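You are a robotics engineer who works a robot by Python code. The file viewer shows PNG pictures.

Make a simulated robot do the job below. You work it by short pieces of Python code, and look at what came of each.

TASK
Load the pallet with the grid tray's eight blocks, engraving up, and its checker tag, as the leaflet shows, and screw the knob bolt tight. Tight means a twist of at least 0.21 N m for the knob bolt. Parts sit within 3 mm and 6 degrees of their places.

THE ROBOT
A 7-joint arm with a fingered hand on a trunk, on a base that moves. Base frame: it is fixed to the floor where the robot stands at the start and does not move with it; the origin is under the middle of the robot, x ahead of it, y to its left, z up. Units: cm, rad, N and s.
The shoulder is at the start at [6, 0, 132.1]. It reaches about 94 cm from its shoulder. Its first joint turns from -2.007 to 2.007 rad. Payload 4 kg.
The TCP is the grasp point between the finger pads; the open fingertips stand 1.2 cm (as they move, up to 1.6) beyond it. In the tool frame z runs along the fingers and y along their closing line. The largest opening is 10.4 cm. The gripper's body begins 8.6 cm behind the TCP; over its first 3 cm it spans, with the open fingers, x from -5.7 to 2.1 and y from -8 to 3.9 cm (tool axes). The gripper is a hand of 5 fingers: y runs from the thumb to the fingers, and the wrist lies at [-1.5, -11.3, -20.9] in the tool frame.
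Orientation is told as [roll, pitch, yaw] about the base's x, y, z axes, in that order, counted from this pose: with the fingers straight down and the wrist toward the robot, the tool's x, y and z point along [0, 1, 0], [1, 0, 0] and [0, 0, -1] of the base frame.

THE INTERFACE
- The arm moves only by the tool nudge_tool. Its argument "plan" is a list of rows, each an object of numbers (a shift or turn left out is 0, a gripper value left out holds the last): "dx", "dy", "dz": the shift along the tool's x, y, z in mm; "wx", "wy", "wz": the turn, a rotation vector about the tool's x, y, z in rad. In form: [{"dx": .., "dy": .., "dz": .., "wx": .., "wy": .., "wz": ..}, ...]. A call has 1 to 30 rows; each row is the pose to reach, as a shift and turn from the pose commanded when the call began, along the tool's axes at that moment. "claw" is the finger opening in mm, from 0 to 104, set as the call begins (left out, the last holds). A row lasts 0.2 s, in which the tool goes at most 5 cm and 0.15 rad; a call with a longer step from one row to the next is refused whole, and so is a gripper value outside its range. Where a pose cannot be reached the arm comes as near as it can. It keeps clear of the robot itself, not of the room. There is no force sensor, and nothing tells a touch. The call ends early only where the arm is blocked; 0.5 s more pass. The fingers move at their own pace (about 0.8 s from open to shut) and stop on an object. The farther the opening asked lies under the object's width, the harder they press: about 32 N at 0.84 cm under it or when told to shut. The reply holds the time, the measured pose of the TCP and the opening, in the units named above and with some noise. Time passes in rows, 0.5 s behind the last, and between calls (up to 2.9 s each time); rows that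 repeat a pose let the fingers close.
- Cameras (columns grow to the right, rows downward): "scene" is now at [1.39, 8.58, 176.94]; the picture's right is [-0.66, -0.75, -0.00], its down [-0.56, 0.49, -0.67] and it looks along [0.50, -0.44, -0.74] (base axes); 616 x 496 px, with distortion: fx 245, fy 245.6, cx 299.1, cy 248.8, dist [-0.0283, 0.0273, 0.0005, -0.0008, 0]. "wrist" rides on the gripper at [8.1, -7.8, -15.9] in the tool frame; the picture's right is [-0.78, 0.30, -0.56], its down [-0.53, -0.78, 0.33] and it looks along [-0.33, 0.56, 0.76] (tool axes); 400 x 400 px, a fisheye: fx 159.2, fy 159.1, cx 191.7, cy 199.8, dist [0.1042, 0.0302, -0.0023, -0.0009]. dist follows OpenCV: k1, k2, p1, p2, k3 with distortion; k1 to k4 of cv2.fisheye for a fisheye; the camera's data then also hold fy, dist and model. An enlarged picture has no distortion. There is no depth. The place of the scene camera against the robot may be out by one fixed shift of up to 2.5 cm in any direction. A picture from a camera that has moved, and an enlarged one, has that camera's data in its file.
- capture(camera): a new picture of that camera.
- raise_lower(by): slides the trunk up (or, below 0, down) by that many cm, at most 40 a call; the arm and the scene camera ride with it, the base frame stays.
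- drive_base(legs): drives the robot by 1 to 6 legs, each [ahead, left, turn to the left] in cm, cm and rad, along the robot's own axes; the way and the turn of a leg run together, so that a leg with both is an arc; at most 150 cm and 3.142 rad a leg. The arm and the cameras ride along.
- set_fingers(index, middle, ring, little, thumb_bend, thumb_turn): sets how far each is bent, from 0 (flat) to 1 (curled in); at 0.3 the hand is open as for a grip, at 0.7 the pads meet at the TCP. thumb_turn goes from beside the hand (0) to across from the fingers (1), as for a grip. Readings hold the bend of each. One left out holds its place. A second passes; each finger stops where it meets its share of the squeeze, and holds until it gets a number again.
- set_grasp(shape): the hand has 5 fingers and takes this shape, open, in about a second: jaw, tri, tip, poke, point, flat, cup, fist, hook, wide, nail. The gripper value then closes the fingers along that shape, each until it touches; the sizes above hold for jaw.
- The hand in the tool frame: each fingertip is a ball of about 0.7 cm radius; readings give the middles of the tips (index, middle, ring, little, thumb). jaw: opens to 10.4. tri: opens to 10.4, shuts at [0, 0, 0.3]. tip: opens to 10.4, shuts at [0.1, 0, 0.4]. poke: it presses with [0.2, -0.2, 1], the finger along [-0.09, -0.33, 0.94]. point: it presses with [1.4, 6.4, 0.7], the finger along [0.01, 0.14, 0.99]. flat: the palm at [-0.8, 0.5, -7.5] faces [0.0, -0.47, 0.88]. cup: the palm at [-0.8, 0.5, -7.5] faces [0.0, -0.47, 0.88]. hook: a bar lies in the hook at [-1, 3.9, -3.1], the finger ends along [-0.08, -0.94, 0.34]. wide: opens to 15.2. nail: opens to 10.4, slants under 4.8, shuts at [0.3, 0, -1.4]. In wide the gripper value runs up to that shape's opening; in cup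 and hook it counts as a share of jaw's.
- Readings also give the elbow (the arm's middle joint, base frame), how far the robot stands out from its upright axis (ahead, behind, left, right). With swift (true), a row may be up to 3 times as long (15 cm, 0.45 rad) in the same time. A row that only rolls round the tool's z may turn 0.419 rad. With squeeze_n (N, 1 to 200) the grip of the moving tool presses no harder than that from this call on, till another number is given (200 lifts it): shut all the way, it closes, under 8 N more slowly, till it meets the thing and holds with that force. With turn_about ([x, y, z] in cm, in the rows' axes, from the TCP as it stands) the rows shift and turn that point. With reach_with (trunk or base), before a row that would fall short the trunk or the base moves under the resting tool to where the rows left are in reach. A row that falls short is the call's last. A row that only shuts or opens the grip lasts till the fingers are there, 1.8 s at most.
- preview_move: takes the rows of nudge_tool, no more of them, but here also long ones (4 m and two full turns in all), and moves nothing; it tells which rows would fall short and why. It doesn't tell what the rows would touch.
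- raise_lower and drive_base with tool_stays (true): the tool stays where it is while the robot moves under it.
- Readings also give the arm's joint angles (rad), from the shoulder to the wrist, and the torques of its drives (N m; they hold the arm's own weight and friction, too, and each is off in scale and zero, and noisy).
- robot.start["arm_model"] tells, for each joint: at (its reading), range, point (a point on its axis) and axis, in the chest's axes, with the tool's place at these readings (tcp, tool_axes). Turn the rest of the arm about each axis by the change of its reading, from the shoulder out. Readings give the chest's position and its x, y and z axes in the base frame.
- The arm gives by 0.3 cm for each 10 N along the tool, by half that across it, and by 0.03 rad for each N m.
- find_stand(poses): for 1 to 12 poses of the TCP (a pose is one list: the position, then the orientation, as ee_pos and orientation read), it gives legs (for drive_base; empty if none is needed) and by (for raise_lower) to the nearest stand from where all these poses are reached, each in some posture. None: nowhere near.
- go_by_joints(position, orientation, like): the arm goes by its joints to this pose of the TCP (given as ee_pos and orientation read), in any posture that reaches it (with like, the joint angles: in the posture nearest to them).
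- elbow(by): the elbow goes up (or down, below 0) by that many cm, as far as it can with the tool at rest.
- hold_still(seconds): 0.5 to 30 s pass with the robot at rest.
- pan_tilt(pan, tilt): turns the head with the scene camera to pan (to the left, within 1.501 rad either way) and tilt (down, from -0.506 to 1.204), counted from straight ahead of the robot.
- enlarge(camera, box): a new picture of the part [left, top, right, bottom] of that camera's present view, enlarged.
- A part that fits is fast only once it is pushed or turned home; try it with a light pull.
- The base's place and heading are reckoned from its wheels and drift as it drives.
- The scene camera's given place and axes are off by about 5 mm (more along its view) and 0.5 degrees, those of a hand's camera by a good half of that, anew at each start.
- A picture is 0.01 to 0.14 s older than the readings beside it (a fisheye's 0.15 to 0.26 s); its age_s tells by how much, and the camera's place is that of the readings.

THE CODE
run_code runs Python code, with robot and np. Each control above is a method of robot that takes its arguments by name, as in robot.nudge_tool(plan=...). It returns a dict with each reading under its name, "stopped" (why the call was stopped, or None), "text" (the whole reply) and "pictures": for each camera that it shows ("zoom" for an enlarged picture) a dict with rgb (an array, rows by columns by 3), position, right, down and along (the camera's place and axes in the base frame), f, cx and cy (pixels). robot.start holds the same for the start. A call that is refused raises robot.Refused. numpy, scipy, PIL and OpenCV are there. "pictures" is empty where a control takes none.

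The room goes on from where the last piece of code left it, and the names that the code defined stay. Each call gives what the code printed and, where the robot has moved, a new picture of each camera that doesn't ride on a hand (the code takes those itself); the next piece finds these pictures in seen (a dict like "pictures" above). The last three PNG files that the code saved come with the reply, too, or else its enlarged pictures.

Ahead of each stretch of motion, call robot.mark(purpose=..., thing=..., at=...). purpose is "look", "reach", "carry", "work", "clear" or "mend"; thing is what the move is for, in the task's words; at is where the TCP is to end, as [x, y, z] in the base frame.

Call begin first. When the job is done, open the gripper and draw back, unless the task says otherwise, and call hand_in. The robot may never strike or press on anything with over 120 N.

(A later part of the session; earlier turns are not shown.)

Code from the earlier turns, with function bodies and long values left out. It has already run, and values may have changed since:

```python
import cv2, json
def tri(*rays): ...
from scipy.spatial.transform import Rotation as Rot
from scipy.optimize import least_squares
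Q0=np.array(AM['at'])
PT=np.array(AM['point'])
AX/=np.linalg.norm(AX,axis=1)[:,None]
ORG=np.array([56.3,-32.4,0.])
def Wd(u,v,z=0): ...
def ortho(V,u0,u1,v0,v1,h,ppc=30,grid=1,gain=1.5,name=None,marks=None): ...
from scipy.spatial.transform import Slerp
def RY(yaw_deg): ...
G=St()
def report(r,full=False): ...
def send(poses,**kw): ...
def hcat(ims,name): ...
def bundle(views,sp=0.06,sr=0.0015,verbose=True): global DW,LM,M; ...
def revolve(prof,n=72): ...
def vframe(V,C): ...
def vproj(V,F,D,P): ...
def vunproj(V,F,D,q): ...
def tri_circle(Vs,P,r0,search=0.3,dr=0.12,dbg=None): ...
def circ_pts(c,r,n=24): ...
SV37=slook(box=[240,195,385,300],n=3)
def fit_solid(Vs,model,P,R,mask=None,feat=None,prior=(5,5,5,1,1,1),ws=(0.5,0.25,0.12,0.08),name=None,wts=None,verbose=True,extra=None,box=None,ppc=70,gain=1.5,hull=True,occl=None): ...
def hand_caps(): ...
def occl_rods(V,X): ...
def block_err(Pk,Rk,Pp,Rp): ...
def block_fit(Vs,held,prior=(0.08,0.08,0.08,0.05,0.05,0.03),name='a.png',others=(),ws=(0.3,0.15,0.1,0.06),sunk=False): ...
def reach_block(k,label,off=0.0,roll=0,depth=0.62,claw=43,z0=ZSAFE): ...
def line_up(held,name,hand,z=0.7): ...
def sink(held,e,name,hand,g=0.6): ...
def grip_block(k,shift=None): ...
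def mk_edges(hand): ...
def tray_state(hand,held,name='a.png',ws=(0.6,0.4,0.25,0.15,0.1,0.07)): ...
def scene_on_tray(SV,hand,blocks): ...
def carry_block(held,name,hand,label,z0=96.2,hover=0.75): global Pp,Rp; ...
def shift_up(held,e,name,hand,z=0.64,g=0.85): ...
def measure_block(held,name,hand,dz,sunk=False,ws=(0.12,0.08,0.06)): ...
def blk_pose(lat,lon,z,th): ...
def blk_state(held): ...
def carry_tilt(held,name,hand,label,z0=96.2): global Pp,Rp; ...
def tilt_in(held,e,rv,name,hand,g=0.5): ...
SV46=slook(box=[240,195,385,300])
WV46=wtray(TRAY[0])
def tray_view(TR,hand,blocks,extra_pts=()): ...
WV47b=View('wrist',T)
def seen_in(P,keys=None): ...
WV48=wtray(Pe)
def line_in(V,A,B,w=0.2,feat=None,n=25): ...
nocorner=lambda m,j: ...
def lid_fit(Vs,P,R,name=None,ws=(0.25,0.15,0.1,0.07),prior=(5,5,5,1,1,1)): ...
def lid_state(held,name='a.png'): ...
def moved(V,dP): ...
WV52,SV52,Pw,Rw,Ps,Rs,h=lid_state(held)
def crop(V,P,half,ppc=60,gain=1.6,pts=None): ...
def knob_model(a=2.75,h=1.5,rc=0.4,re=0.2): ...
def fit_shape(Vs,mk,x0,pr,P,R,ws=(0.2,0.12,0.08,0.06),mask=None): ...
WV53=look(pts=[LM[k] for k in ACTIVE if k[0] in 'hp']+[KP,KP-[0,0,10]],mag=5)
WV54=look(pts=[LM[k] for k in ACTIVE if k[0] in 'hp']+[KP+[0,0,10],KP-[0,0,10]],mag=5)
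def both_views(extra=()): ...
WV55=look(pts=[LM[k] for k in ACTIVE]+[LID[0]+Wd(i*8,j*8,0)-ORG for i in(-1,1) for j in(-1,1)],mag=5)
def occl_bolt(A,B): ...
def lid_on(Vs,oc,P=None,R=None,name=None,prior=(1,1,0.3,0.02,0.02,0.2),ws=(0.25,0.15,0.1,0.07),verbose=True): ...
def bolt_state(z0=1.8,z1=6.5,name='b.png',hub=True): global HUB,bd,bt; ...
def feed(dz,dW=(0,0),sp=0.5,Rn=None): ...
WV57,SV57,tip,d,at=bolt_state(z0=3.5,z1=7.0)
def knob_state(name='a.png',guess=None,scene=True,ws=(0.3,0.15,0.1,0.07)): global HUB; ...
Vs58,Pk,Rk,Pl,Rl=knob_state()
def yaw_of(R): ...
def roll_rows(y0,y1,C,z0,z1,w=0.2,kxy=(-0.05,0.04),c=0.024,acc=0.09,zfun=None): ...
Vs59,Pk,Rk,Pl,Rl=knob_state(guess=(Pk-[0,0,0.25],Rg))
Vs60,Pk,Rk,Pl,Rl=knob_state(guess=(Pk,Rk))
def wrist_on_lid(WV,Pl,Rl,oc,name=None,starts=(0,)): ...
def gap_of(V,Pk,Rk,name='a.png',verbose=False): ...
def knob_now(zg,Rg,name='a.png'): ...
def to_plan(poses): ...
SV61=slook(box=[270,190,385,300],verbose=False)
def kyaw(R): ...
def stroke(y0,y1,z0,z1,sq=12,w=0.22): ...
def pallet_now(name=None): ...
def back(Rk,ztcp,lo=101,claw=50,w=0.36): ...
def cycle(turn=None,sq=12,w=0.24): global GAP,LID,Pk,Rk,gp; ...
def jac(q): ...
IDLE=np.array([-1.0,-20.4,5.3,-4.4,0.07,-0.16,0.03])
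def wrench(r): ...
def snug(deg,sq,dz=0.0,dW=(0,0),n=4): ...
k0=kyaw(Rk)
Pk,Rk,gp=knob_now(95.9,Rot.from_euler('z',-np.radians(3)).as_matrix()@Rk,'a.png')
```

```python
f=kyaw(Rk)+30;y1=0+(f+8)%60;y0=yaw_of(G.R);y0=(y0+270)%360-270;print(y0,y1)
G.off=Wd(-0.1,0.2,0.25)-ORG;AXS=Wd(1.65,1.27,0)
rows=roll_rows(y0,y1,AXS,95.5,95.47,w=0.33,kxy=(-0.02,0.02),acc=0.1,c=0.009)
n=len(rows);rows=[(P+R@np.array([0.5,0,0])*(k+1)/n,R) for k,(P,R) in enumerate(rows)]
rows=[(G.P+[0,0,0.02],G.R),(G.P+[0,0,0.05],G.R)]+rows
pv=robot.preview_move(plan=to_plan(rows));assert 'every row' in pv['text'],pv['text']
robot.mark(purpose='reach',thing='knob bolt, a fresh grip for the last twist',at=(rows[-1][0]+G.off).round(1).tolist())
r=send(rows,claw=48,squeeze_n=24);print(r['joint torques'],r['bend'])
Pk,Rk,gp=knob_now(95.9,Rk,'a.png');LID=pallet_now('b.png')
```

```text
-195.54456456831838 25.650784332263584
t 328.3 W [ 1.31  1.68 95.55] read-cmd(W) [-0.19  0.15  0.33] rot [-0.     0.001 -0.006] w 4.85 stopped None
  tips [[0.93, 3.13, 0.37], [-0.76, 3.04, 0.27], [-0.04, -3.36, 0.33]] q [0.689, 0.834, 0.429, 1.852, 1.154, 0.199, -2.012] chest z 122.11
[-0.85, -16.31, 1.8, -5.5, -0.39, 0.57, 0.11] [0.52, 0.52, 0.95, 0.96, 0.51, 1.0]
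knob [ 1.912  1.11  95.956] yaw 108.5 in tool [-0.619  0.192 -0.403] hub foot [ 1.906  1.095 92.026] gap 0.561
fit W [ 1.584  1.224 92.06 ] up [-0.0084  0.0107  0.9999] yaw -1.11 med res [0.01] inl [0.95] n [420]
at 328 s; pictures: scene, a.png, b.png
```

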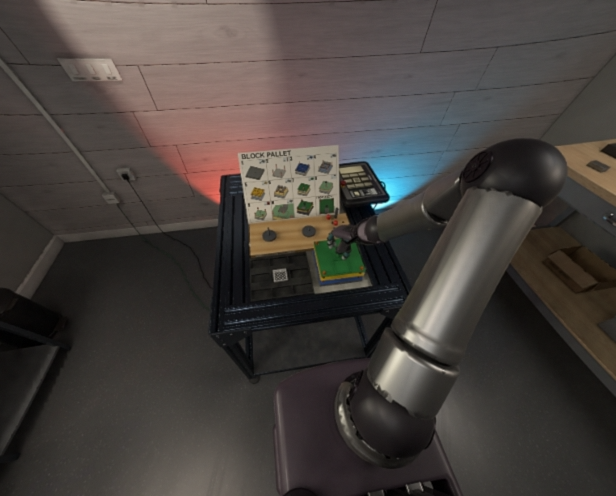

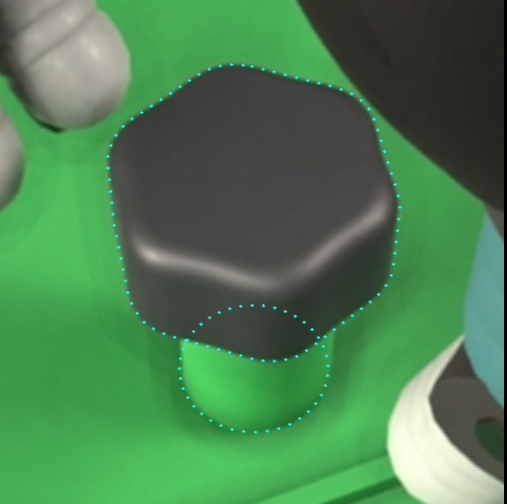

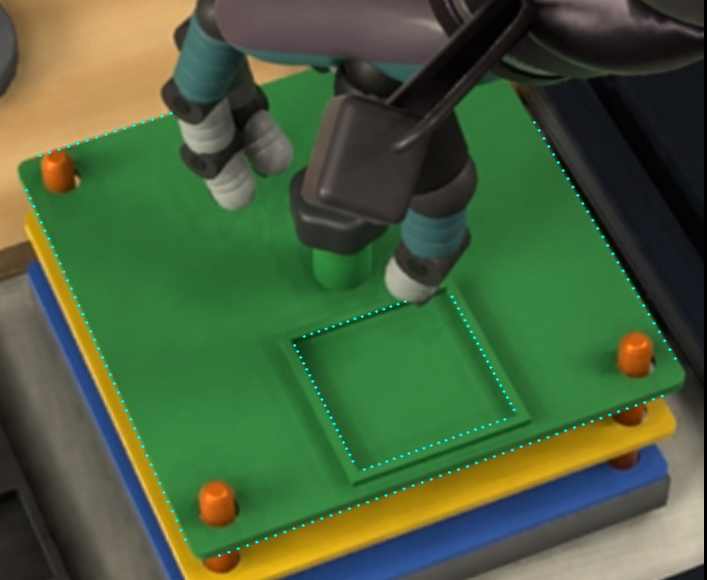

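```python
IDLE=np.array(r['joint torques'],float);IDLE[6]=0.07
robot.mark(purpose='work',thing='tighten the knob bolt',at=(G.P+G.off).round(1).tolist())
r=robot.set_fingers(middle=0.8,thumb_bend=0.8);G.last=r;G.log.append((G.P.copy(),G.R.copy(),{k:v for k,v in r.items() if k!='pictures'}));report(r);print(r['joint torques'],r['bend']);wrench(r)
k0=kyaw(Rk);Pk,Rk,gp=knob_now(95.9,Rk,'a.png');print('knob turned',k0-kyaw(Rk));LID=pallet_now('b.png')
```

```text
t 329.3 W [ 1.17  1.52 95.49] read-cmd(W) [-0.34 -0.01  0.27] rot [ 0.001  0.003 -0.005] w 2.83 stopped None
  tips [[0.93, 3.13, 0.37], [-1.06, 2.19, 0.36], [0.4, -1.11, 0.32]] q [0.689, 0.834, 0.426, 1.854, 1.15, 0.199, -2.011] chest z 122.14
[-2.2, -16.6, 4.07, -7.06, 0.07, 0.84, 0.14] [0.52, 0.59, 0.95, 0.96, 0.67, 1.0]
hand exerts F [ 6.2  0.9 -1. ] M [-0.01 -0.01 -0.05] +- Mz 0.06
knob [ 1.694  1.216 95.89 ] yaw 108.2 in tool [-0.583  0.379 -0.489] hub foot [ 1.693  1.212 92.102] gap 0.417
knob turned 0.27245557946156396
fit W [ 1.572  1.234 92.06 ] up [-0.0087  0.0116  0.9999] yaw -1.11 med res [0.01] inl [0.96] n [427]
at 329 s; pictures: scene, a.png, b.png
```

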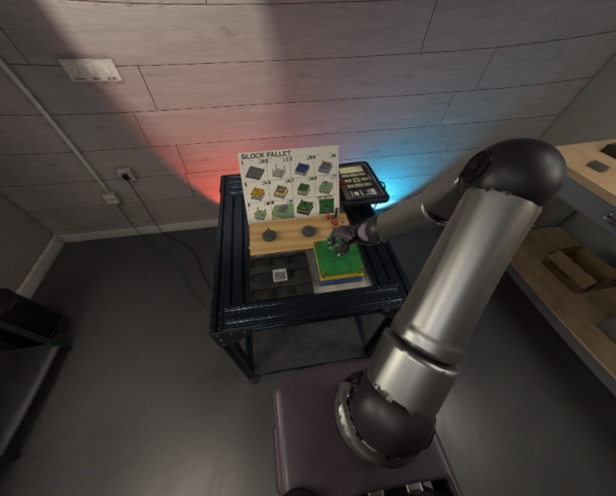

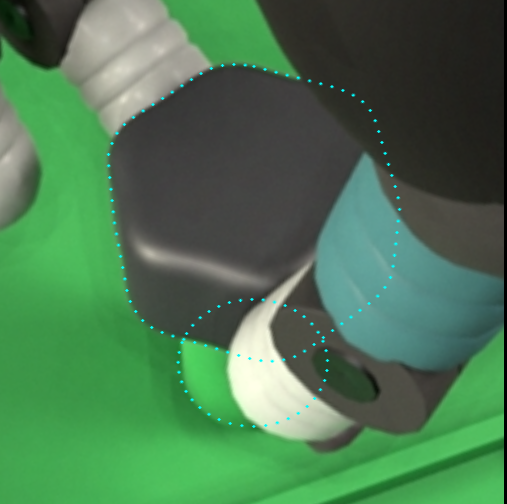

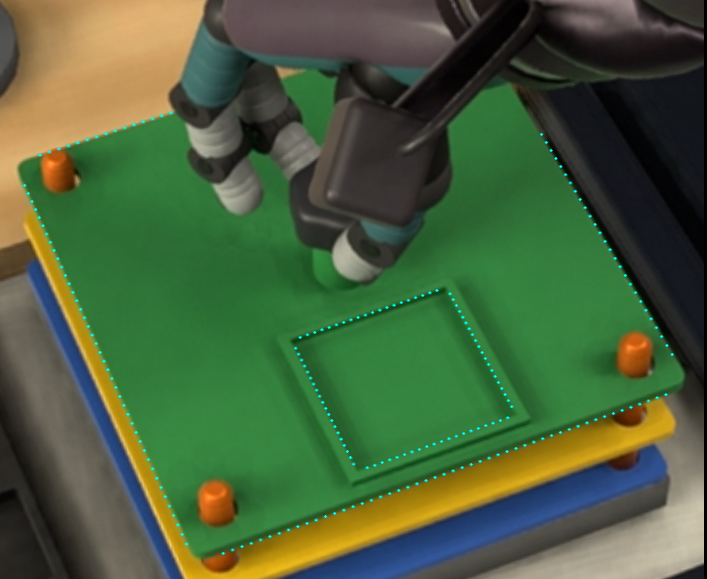

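```python
def twist(deg,n=5,dk=(0,0),dz=0.0,**kw):
    y0=yaw_of(G.R);C=np.r_[AXS[:2],0];k=G.R.T@(C-np.r_[(G.P+G.off)[:2],0]);rows=[]
    for i in range(n):
        f=(i+1)/n;R=RY(y0-deg*f);P=C-R@(k+np.r_[dk,0]*f)-np.r_[G.off[:2],0];P[2]=G.P[2]-dz*f;rows.append((P,R))
    r=send(rows,**kw);print(r['joint torques'],r['bend']);w_=wrench(r);return r,w_
r,w_=twist(26,dk=(0,0.05))
k0=kyaw(Rk);Pk,Rk,gp=knob_now(95.9,Rot.from_euler('z',-np.radians(4)).as_matrix()@Rk,'a.png');print('knob turned',k0-kyaw(Rk));LID=pallet_now('b.png')
```

```text
t 330.9 W [ 1.28  1.86 95.5 ] read-cmd(W) [-0.41  0.27  0.28] rot [ 0.006 -0.002  0.006] w 3.07 stopped None
  tips [[0.93, 3.13, 0.37], [-0.94, 2.36, 0.25], [-0.28, -1.35, 0.3]] q [0.995, 1.058, 0.949, 1.958, 1.026, -0.485, -1.745] chest z 122.1
[-0.01, -15.69, 6.3, -8.29, -1.73, 0.0, 0.25] [0.52, 0.58, 0.95, 0.96, 0.66, 1.0]
hand exerts F [ 5.8 -2.8  7.3] M [-0.1  -0.05 -0.14] +- Mz 0.06
knob [ 1.66   1.172 95.844] yaw 106.8 in tool [-0.723  0.519 -0.47 ] hub foot [ 1.653  1.166 92.021] gap 0.453
knob turned 1.4482668522094002
fit W [ 1.58  1.23 92.06] up [-0.0095  0.0124  0.9999] yaw -1.17 med res [0.011] inl [0.97] n [380]
at 331 s; pictures: scene, a.png, b.png
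```

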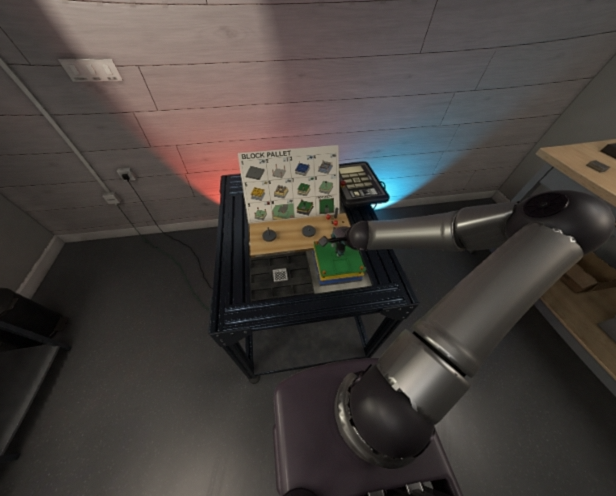

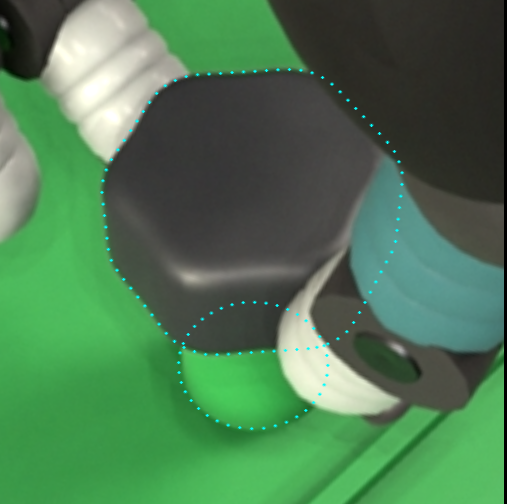

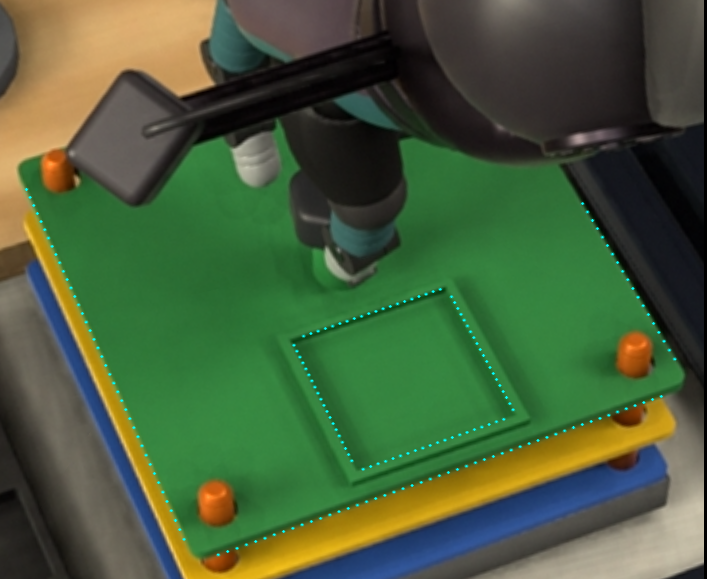

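```python
Lg=[l[2] for l in G.log if 'joint torques' in l[2]];print(len(Lg))
def frames(q):
    R=np.eye(3);t=np.zeros(3);out=[]
    for i in range(7):
        p=R@PT[i]+t;a=R@AX[i];Ri=Rot.from_rotvec(AX[i]*(q[i]-Q0[i])).as_matrix()
        t=t+R@(PT[i]-Ri@PT[i]);R=R@Ri;out.append((p,a,R.copy(),t.copy()))
    return out
def regress(q):
    fr=frames(q);Y=np.zeros((7,7,4));up=np.array([0,0,9.81])
    for j in range(7):
        p,a,_,_=fr[j]
        for i in range(j,7):
            _,_,R,t=fr[i];o=(R@PT[i]+t-p)/100
            Y[j,i,0]=a@np.cross(o,up)
            for k in range(3): Y[j,i,1+k]=a@np.cross(R[:,k]*0.1,up)
    return Y.reshape(7,28)
Qs=np.array([e['joint angles'] for e in Lg]);Ts=np.array([e['joint torques'] for e in Lg]);tm=np.array([e['time'] for e in Lg]);Ys=np.array([regress(q) for q in Qs])
dq=np.vstack([np.zeros(7),np.diff(Qs,axis=0)]);Sg=np.tanh(dq/0.004)
use=(tm<255)|((np.array([e['width'] for e in Lg])>4.5))
sg=np.array([0.35,0.5,0.35,0.4,0.1,0.1,0.03])
def model(x): return (Ys@x[:28])*(1+x[28:35])+x[35:42]+Sg*x[42:49]
for it in range(2):
    s=least_squares(lambda x:np.r_[((model(x)-Ts)[use]/sg).ravel(),x[:28]/5,x[28:35]/0.06,x[42:49]/0.3],np.zeros(49),loss='cauchy',f_scale=2.0);x=s.x
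    res=Ts-model(x);sg=1.48*np.median(np.abs(res[use]),0)
print('noise',sg.round(3),'scale',x[28:35].round(3),'zero',x[35:42].round(2),'friction',x[42:49].round(3));GX=x.copy();GSG=sg.copy()
def wrench2(e,tilt=0.08):
    q=np.array(e['joint angles']);dt=(np.array(e['joint torques'])-GX[35:42])/(1+GX[28:35])-regress(q)@GX[:28];J=jac(q)
    A_=np.vstack([J.T/GSG[:,None],np.eye(6)[3:5]/tilt]);w_=np.linalg.lstsq(A_,np.r_[dt/GSG,0,0],rcond=None)[0]
    r_=(np.r_[AXS[:2],0]+(Wd(-0.0,0.0,0)-ORG)-np.r_[e['ee_pos'][:2],0])/100;mk=w_[5]-(r_[0]*w_[1]-r_[1]*w_[0])
    print(e['time'],'w',e['width'],'F',w_[:3].round(1),'M',w_[3:].round(2),'about the bolt %.2f +- %.2f'%(mk,np.sqrt(np.linalg.inv(A_.T@A_)[5,5])));return w_
for e in Lg[-19:]: wrench2(e)
```

```text
113
noise [0.491 0.513 0.287 0.39  0.092 0.107 0.046] scale [ 0.    -0.027 -0.008 -0.003  0.049 -0.009  0.001] zero [-0.55 -1.38 -0.25 -1.07 -0.48  0.28  0.03] friction [ 0.049  0.18   0.02   0.03  -0.001  0.002  0.023]
250.8 w 2.21 F [0.  0.  0.3] M [ 0.01 -0.03 -0.04] about the bolt -0.04 +- 0.07
252.5 w 2.22 F [-0.  -0.1 -0.2] M [0.02 0.01 0.  ] about the bolt 0.00 +- 0.07
254.0 w 2.22 F [-0.  -0.1 -0.1] M [ 0.   -0.01 -0.02] about the bolt -0.02 +- 0.07
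259.5 w 2.07 F [-5.1  3.8  1.1] M [ 0.02  0.02 -0.  ] about the bolt -0.01 +- 0.07
265.4 w 5.4 F [-0.   0.1  0.3] M [-0.02  0.02  0.05] about the bolt 0.05 +- 0.06
271.9 w 2.15 F [-3.6  3.7 -2. ] M [ 0.   -0.01 -0.03] about the bolt -0.04 +- 0.07
277.5 w 5.03 F [-0.1  0.4  0.3] M [-0.03  0.01  0.08] about the bolt 0.08 +- 0.07
284.4 w 2.2 F [ 0.3  1.5 -1.7] M [ 0.02  0.01 -0.13] about the bolt -0.13 +- 0.07
289.6 w 5.03 F [-0.2 -0.1 -0.6] M [0.01 0.01 0.05] about the bolt 0.05 +- 0.06
296.1 w 2.26 F [2.2 1.2 0.6] M [ 0.04 -0.01 -0.13] about the bolt -0.13 +- 0.07
301.6 w 4.98 F [-0.1  0.4 -0.1] M [-0.01  0.02  0.12] about the bolt 0.12 +- 0.06
308.0 w 2.02 F [ 2.7  2.1 -1.2] M [ 0.03 -0.01 -0.11] about the bolt -0.10 +- 0.07
313.6 w 5.04 F [-0.2  0.1  0.1] M [-0.01  0.02  0.1 ] about the bolt 0.10 +- 0.06
320.4 w 2.0 F [ 1.9 -1.8 -3.1] M [ 0.04 -0.   -0.33] about the bolt -0.33 +- 0.07
321.9 w 1.55 F [ 1.9 -0.9 -3.1] M [ 0.04  0.01 -0.37] about the bolt -0.37 +- 0.07
323.4 w 1.4 F [-5.7 -6.8 -5.1] M [ 0.   -0.   -0.37] about the bolt -0.35 +- 0.07
328.3 w 4.85 F [-1.1 -0.1  0.7] M [ 0.03  0.01 -0.  ] about the bolt 0.00 +- 0.07
329.3 w 2.83 F [ 5.7  0.9 -0.8] M [ 0.   -0.   -0.04] about the bolt -0.07 +- 0.07
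330.9 w 3.07 F [10.  -4.2 -2.5] M [-0.01 -0.01 -0.16] about the bolt -0.22 +- 0.07
at 331 s; pictures: none, as the robot has not moved
```

```python
def fingers(**kw):
    r=robot.set_fingers(**kw);G.last=r;G.log.append((G.P.copy(),G.R.copy(),{k:v for k,v in r.items() if k!='pictures'}));report(r);print(r['joint torques'],r['bend']);return r
r=fingers(thumb_turn=0.92);wrench2(r)
k0=kyaw(Rk);Pk,Rk,gp=knob_now(95.9,Rot.from_euler('z',-np.radians(2)).as_matrix()@Rk,'a.png');print('knob turned',k0-kyaw(Rk));LID=pallet_now('b.png')
```

```text
t 332.2 W [ 1.84  1.5  95.51] read-cmd(W) [ 0.16 -0.09  0.29] rot [ 0.    -0.002  0.   ] w 0.9 stopped None
  tips [[0.93, 3.13, 0.37], [-1.13, 1.68, 0.18], [1.59, 1.06, -0.58]] q [0.99, 1.058, 0.946, 1.948, 1.031, -0.487, -1.749] chest z 122.13
[-1.34, -14.27, 5.49, -0.47, -0.4, 0.82, 0.12] [0.52, 0.64, 0.95, 0.96, 0.8, 0.94]
332.2 w 0.9 F [-4.8  4.2  1.9] M [-0.01 -0.02  0.01] about the bolt 0.03 +- 0.07
knob [ 1.677  1.28  95.989] yaw 109.0 in tool [-0.352 -0.128 -0.642] hub foot [ 1.665  1.27  92.163] gap 0.455
knob turned -2.1612851569772573
fit W [ 1.573  1.233 92.06 ] up [-0.0102  0.0135  0.9999] yaw -1.12 med res [0.01] inl [0.95] n [383]
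at 332 s; pictures: scene, a.png, b.png
```

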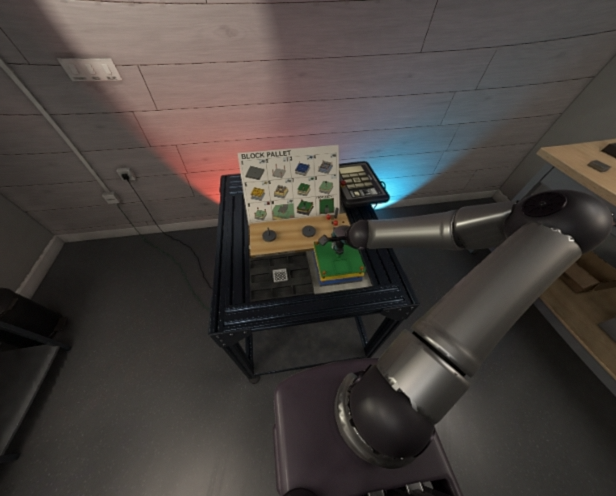

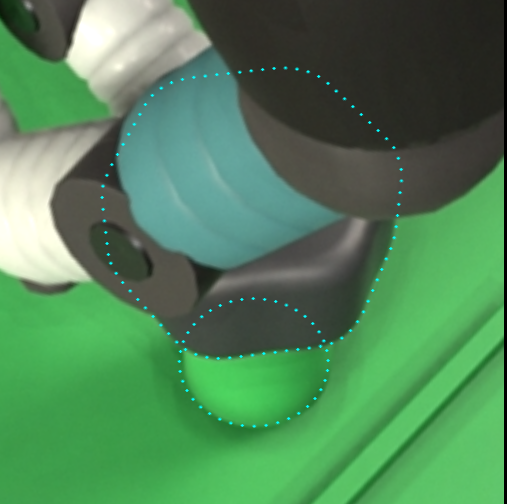

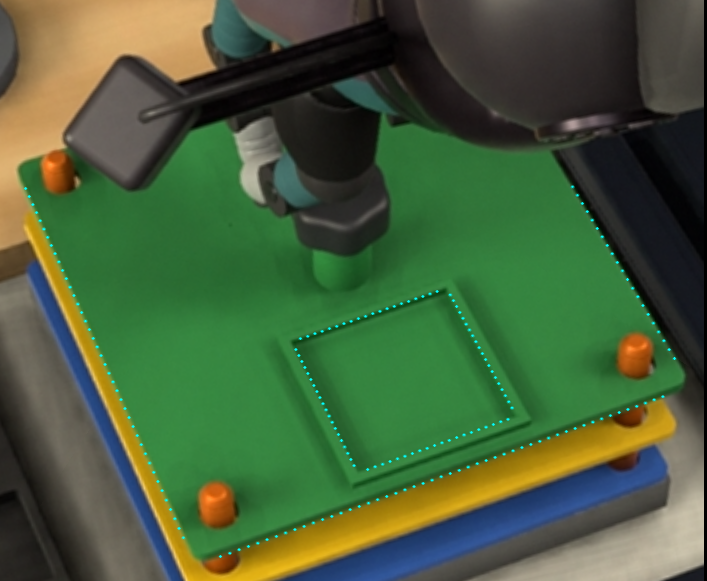

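```python
robot.mark(purpose='mend',thing='thumb slid off the knob bolt',at=(G.P+G.off).round(1).tolist())
r=fingers(middle=0.52,thumb_bend=0.5,thumb_turn=0.85);wrench2(r)
k0=kyaw(Rk);Pk,Rk,gp=knob_now(95.9,Rk,'a.png');LID=pallet_now('b.png')
```

```text
t 333.4 W [ 1.49  1.66 95.4 ] read-cmd(W) [-0.19  0.07  0.18] rot [ 0.003 -0.001  0.001] w 5.31 stopped None
  tips [[0.93, 3.13, 0.37], [-0.92, 2.99, 0.4], [2.18, -3.63, 0.2]] q [0.99, 1.058, 0.948, 1.95, 1.03, -0.487, -1.747] chest z 122.16
[-0.52, -15.16, 5.03, -4.04, -0.83, 0.32, 0.06] [0.52, 0.52, 0.95, 0.96, 0.51, 0.87]
333.4 w 5.31 F [ 0.4 -0.1 -0.5] M [0.01 0.   0.01] about the bolt 0.01 +- 0.07
knob [ 1.818  1.261 95.909] yaw 108.6 in tool [-0.586  0.194 -0.492] hub foot [ 1.807  1.251 92.076] gap 0.463
fit W [ 1.582  1.23  92.06 ] up [-0.0091  0.0137  0.9999] yaw -1.08 med res [0.01] inl [0.97] n [345]
at 333 s; pictures: scene, a.png, b.png
```

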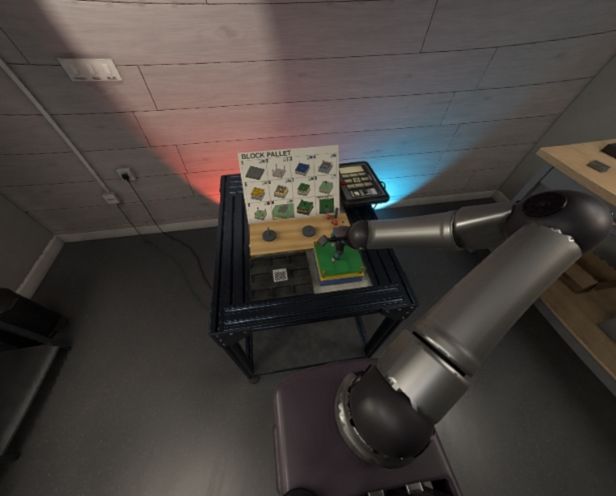

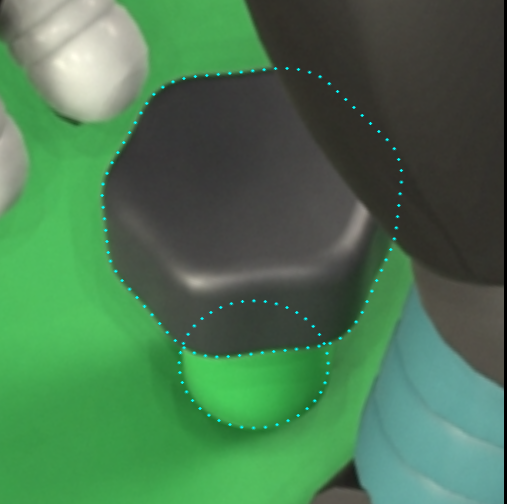

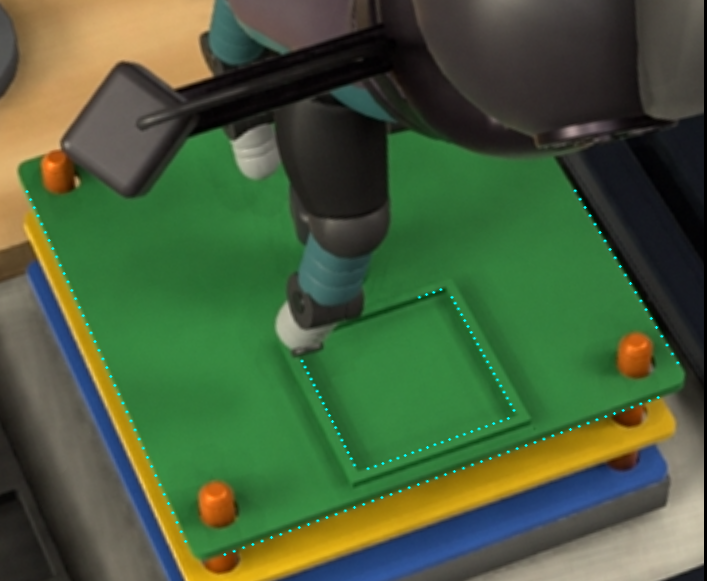

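```python
AXS=Wd(1.66,1.25,0);G.off=Wd(-0.14,0.15,0.22)-ORG
R1=RY(10.6);P1=np.r_[AXS[:2],95.33]-G.off;sl=Slerp([0,1],Rot.from_matrix([G.R,R1]))
robot.mark(purpose='reach',thing='knob bolt, a fresh grip for the last twist',at=(P1+G.off).round(1).tolist())
r=send([(G.P+(P1-G.P)*s,sl(s).as_matrix()) for s in(0.5,1.0)],claw=40,squeeze_n=200);wrench2(r)
robot.mark(purpose='work',thing='tighten the knob bolt',at=(P1+G.off).round(1).tolist())
rows=[(G.P,G.R),(G.P,G.R)]+[(G.P,RY(10.6-a)) for a in(4,10,16,21,25,28)]
r=send(rows,claw=0);print(r['joint torques'],r['bend']);wrench2(r)
k0=kyaw(Rk);Pk,Rk,gp=knob_now(95.9,Rot.from_euler('z',-np.radians(5)).as_matrix()@Rk,'a.png');print('knob turned',k0-kyaw(Rk));LID=pallet_now('b.png')
```

```text
t 334.3 W [ 1.61  1.21 95.3 ] read-cmd(W) [-0.19  0.11  0.19] rot [ 0.004  0.001 -0.   ] w 3.85 stopped None
  tips [[0.89, 2.53, 0.43], [-0.91, 2.64, 0.29], [0.07, -2.66, 0.31]] q [0.949, 0.984, 0.819, 1.906, 1.178, -0.236, -2.002] chest z 122.16
334.3 w 3.85 F [ 0.8 -0.2 -0.7] M [0.03 0.01 0.05] about the bolt 0.05 +- 0.07
t 337.4 W [ 1.7   1.52 95.3 ] read-cmd(W) [-0.1   0.42  0.19] rot [ 0.004 -0.005  0.009] w 1.7 stopped None
  tips [[0.9, 1.3, 0.3], [-0.28, 1.97, 0.36], [-0.7, -1.72, 0.25]] q [0.955, 1.098, 0.998, 1.969, 0.997, -0.752, -1.466] chest z 122.21
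[1.51, -16.16, 3.82, -4.66, -0.84, -1.19, 0.21] [0.65, 0.6, 1.0, 1.0, 0.62, 1.0]
337.4 w 1.7 F [-2.8 -3.2  1.7] M [-0.02  0.01 -0.38] about the bolt -0.38 +- 0.07
knob [ 1.729  1.235 95.954] yaw 107.5 in tool [-0.34   0.168 -0.564] hub foot [ 1.717  1.229 92.146] gap 0.438
knob turned 1.0898040591981868
fit W [ 1.576  1.23  92.06 ] up [-0.0088  0.0139  0.9999] yaw -1.20 med res [0.011] inl [0.96] n [390]
at 337 s; pictures: scene, a.png, b.png
```

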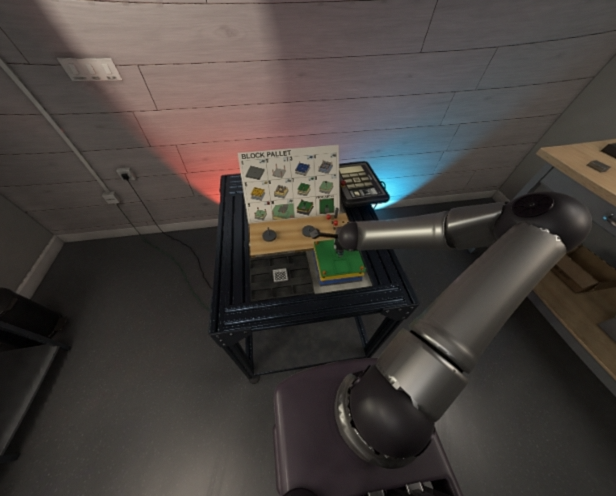

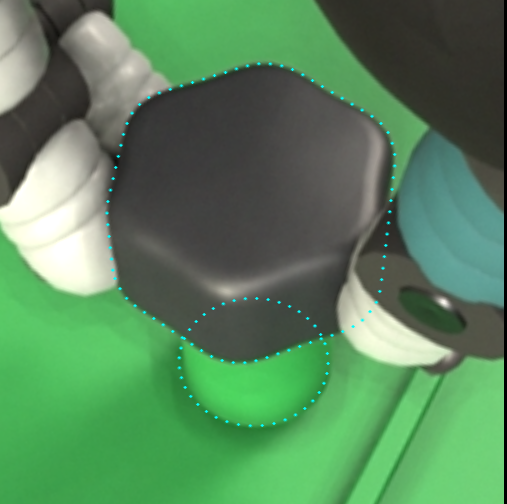

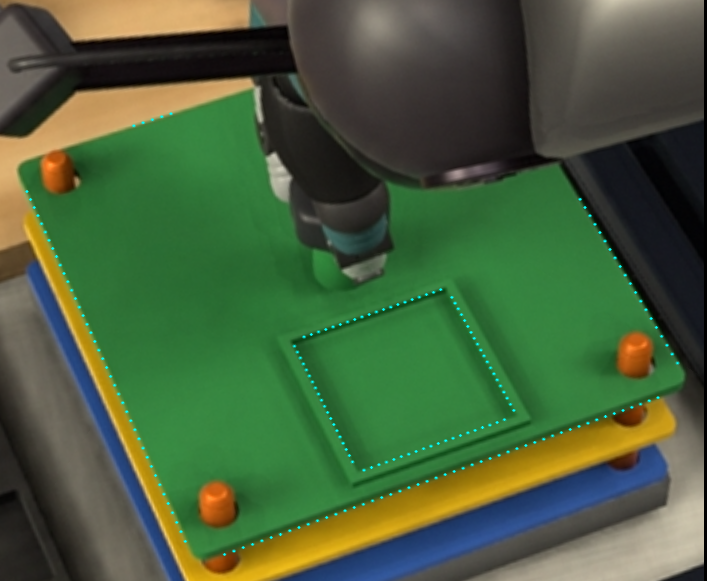

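```python
KNOBP,KNOBR=Pk.copy(),Rk.copy()
def cap_model(r=0.95,h=2.0,rt=0.62,hc=0.35): return revolve([(r,-h),(r,-hc),(rt,0)],n=60)
Vs=[SV37,SV47,WV47b,WV53,WV48]
C0=[(14.7,-4.4),(18.6,-3.8),(22.5,-3.7),(26.7,-1.3)]
tops=[tri_circle([WV47b,WV53,WV54,WV48,WV55,SV37],Wd(u,v,88.25),0.6,search=0.4,dr=0.08) for u,v in C0]
hcat([crop(V,tops[0]-[0,0,1],(1.8,2.0),ppc=90,gain=1.3) for V in(SV37,WV47b,WV53,WV46)],'a.png')
hcat([ortho(WV53,10,30,-9,2,88.2,ppc=45),ortho(SV37,10,30,-9,2,88.2,ppc=45)],'b.png')
```

```text
[14.803 -4.282 88.241] r [0.603 0.61  0.559 0.623 0.61  0.578] res [0.072 0.068 0.048 0.067 0.009 0.148]
[18.698 -3.812 88.182] r [0.626 0.634 0.561 0.607 0.628 0.622] res [0.049 0.076 0.007 0.017 0.011 0.05 ]
[22.709 -3.603 88.159] r [0.623 0.56  0.585 0.6   0.616 0.613] res [0.03  0.01  0.011 0.025 0.009 0.015]
[26.939 -1.226 88.165] r [0.622 0.588 0.59  0.627] res [0.031 0.001 0.033 0.03 ]
at 337 s; pictures: a.png, b.png
```

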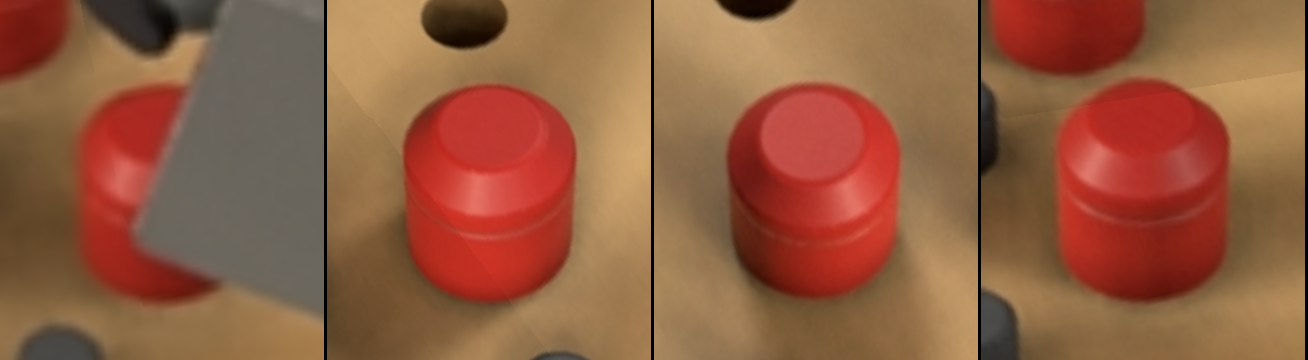

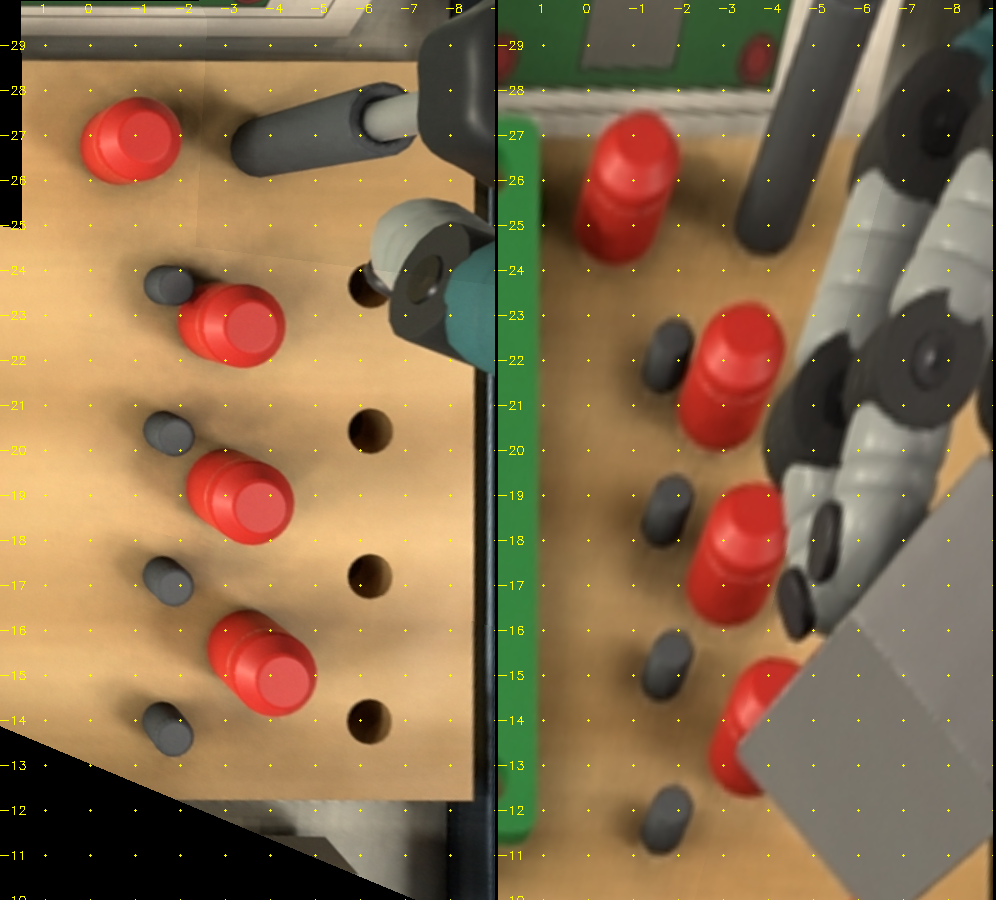

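```python
red=lambda im:(im[...,0]-1.5*im[...,1])
Vs=[WV47b,WV53,WV54,WV48,SV47]
P_,R_,sh=fit_shape(Vs[:4]+[WV46],cap_model,[0.95,2.05,0.58,0.42],[1,1,0.3,1e-4,0.1,0.3,0.02,0.2],Wd(14.8,-4.3,88.2),np.eye(3))
CAP=cap_model(*sh);CAPH=sh[1]
CAPS=[]
for t in tops:
    P_,_=fit_solid(Vs,CAP,np.r_[t[:2],P_[2]],np.eye(3),prior=(1,1,0.02,1e-4,1e-4,1e-4),ws=(0.25,0.12,0.08,0.06),extra=circ_pts((0,0,0),sh[2],40),name='a.png',box=0.6,ppc=70,gain=1.2);CAPS.append(P_)
ims=[crop(V,LM['bFR']+[0,0,6.2],(1.3,1.3),ppc=130,gain=1.4) for V in(Vs58[0],Vs59[0],Vs60[0],G.SV)];hcat(ims,'b.png')
```

```text
W [14.815 -4.308 88.214] yaw 14.0 shape [0.949 1.981 0.579 0.462] med 0.17
fit W [14.813 -4.317 88.198] up [-0.  0.  1.] yaw 14.04 med res [0.007, 0.004, 0.007, 0.006, 0.007] inl [0.99, 0.99, 1.0, 1.0, 1.0] n [159, 157, 154, 157, 161]
fit W [18.708 -3.799 88.195] up [-0.  0.  1.] yaw 14.04 med res [0.005, 0.004, 0.007, 0.008, 0.007] inl [1.0, 1.0, 0.99, 0.99, 1.0] n [160, 155, 152, 158, 162]
fit W [22.715 -3.604 88.191] up [-0.  0.  1.] yaw 14.04 med res [0.007, 0.005, 0.009, 0.007, 0.009] inl [1.0, 0.99, 1.0, 0.99, 0.98] n [162, 154, 151, 159, 162]
fit W [26.956 -1.253 88.19 ] up [-0.  0.  1.] yaw 14.04 med res [0.01, 0.008, 0.013, 0.02, 0.01] inl [0.93, 0.99, 1.0, 0.78, 0.99] n [162, 151, 149, 160, 162]
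at 337 s; pictures: a.png, b.png
```

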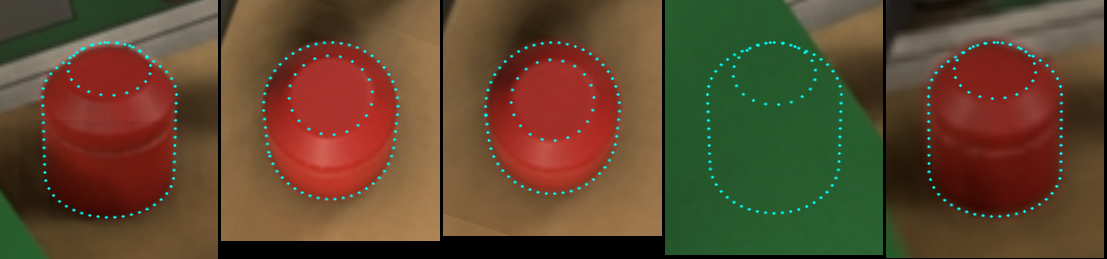

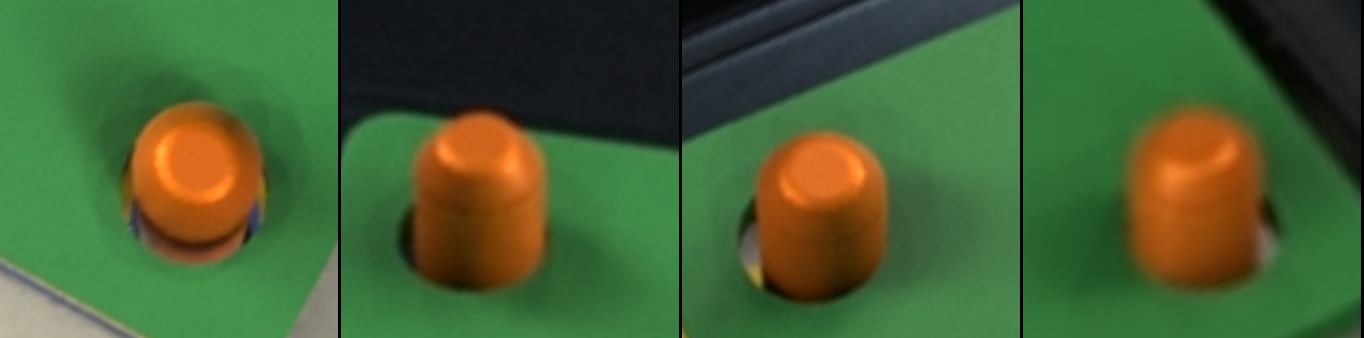

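```python
def logat(t): return min(G.log,key=lambda l:abs(l[2]['time']-t))
def pose_at(t):
    P,R,e=logat(t);return P+Wd(-0.1,0.2,0.24)-ORG,R,e
sets=[(SV57,250.8),(Vs59[1],259.5),(Vs60[1],265.4),(SV61,271.9),(SV52,233.9),(SV46,218)]
def draw_hand(V,P,R,e,capsf,ppc=42):
    c0=P+R@np.array([-1,0,-4.]);F,D=vframe(V,c0);c=vproj(V,F,D,c0[None])[0];im=crop(V,c0,(6,6.5),ppc=ppc,gain=1.7)
    for a,b,r_ in capsf(e):
        pts=[]
        for p in(a,b):
            q=(vproj(V,F,D,(P+R@np.array(p,float))[None])[0]-[c[0]-6,c[1]-6.5])*ppc;t=np.linspace(0,2*np.pi,30);pts.append(q+r_*ppc*np.c_[np.cos(t),np.sin(t)])
        cv2.polylines(im,[cv2.convexHull(np.vstack(pts).astype(np.int32))],True,(255,255,0),1,cv2.LINE_AA)
    return im
def caps0(e):
    l=G.last;G.last=e;C=hand_caps();G.last=l;return C
ims=[draw_hand(V,*pose_at(t),caps0) for V,t in sets];hcat(ims[:3],'a.png');hcat(ims[3:],'b.png')
```

```text
at 337 s; pictures: a.png, b.png
```

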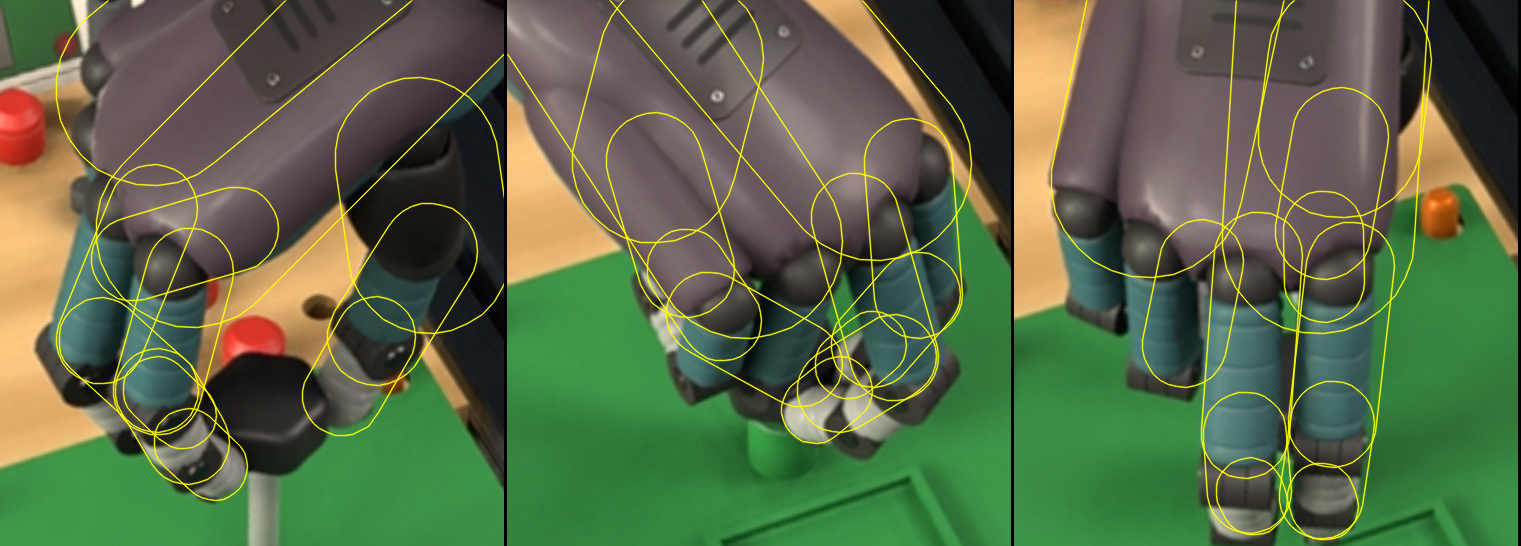

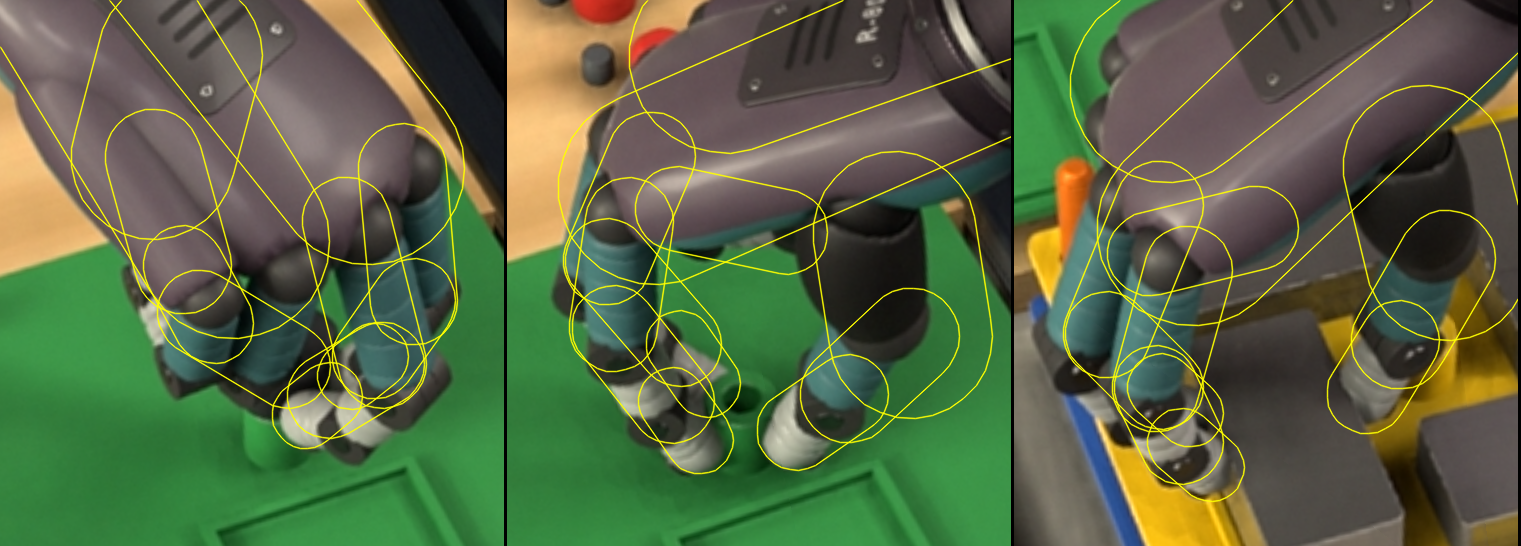

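```python
def tool_ray(V,t,px,ppc=42):
    P,R,e=pose_at(t);c0=P+R@np.array([-1,0,-4.]);F,D=vframe(V,c0);c=vproj(V,F,D,c0[None])[0]
    X=vunproj(V,F,D,(np.array(px)/ppc+[c[0]-6,c[1]-6.5])[None])[0];d=(X-V.p)/np.linalg.norm(X-V.p);return R.T@(V.p-P),R.T@d
for nm,p2,p3 in(('little MCP',(212,308),(72,213)),('ring MCP',(298,282),(138,248)),('middle MCP',(373,228),(230,277)),('little PIP',(203,375),(83,312)),('ring PIP',(262,368),(149,378))):
    X,e=tri(tool_ray(Vs59[1],259.5,p2),tool_ray(Vs60[1],265.4,p3));print(nm,X.round(2),np.round(e,2))
```

```text
little MCP [-4.87  1.8  -7.63] [0.07 0.07]
ring MCP [-3.19  2.91 -7.83] [0.01 0.01]
middle MCP [-0.98  3.43 -7.89] [0.06 0.06]
little PIP [-4.64  1.51 -4.3 ] [0.41 0.41]
ring PIP [-2.94  2.04 -3.01] [0.57 0.57]
at 337 s; pictures: none, as the robot has not moved
```

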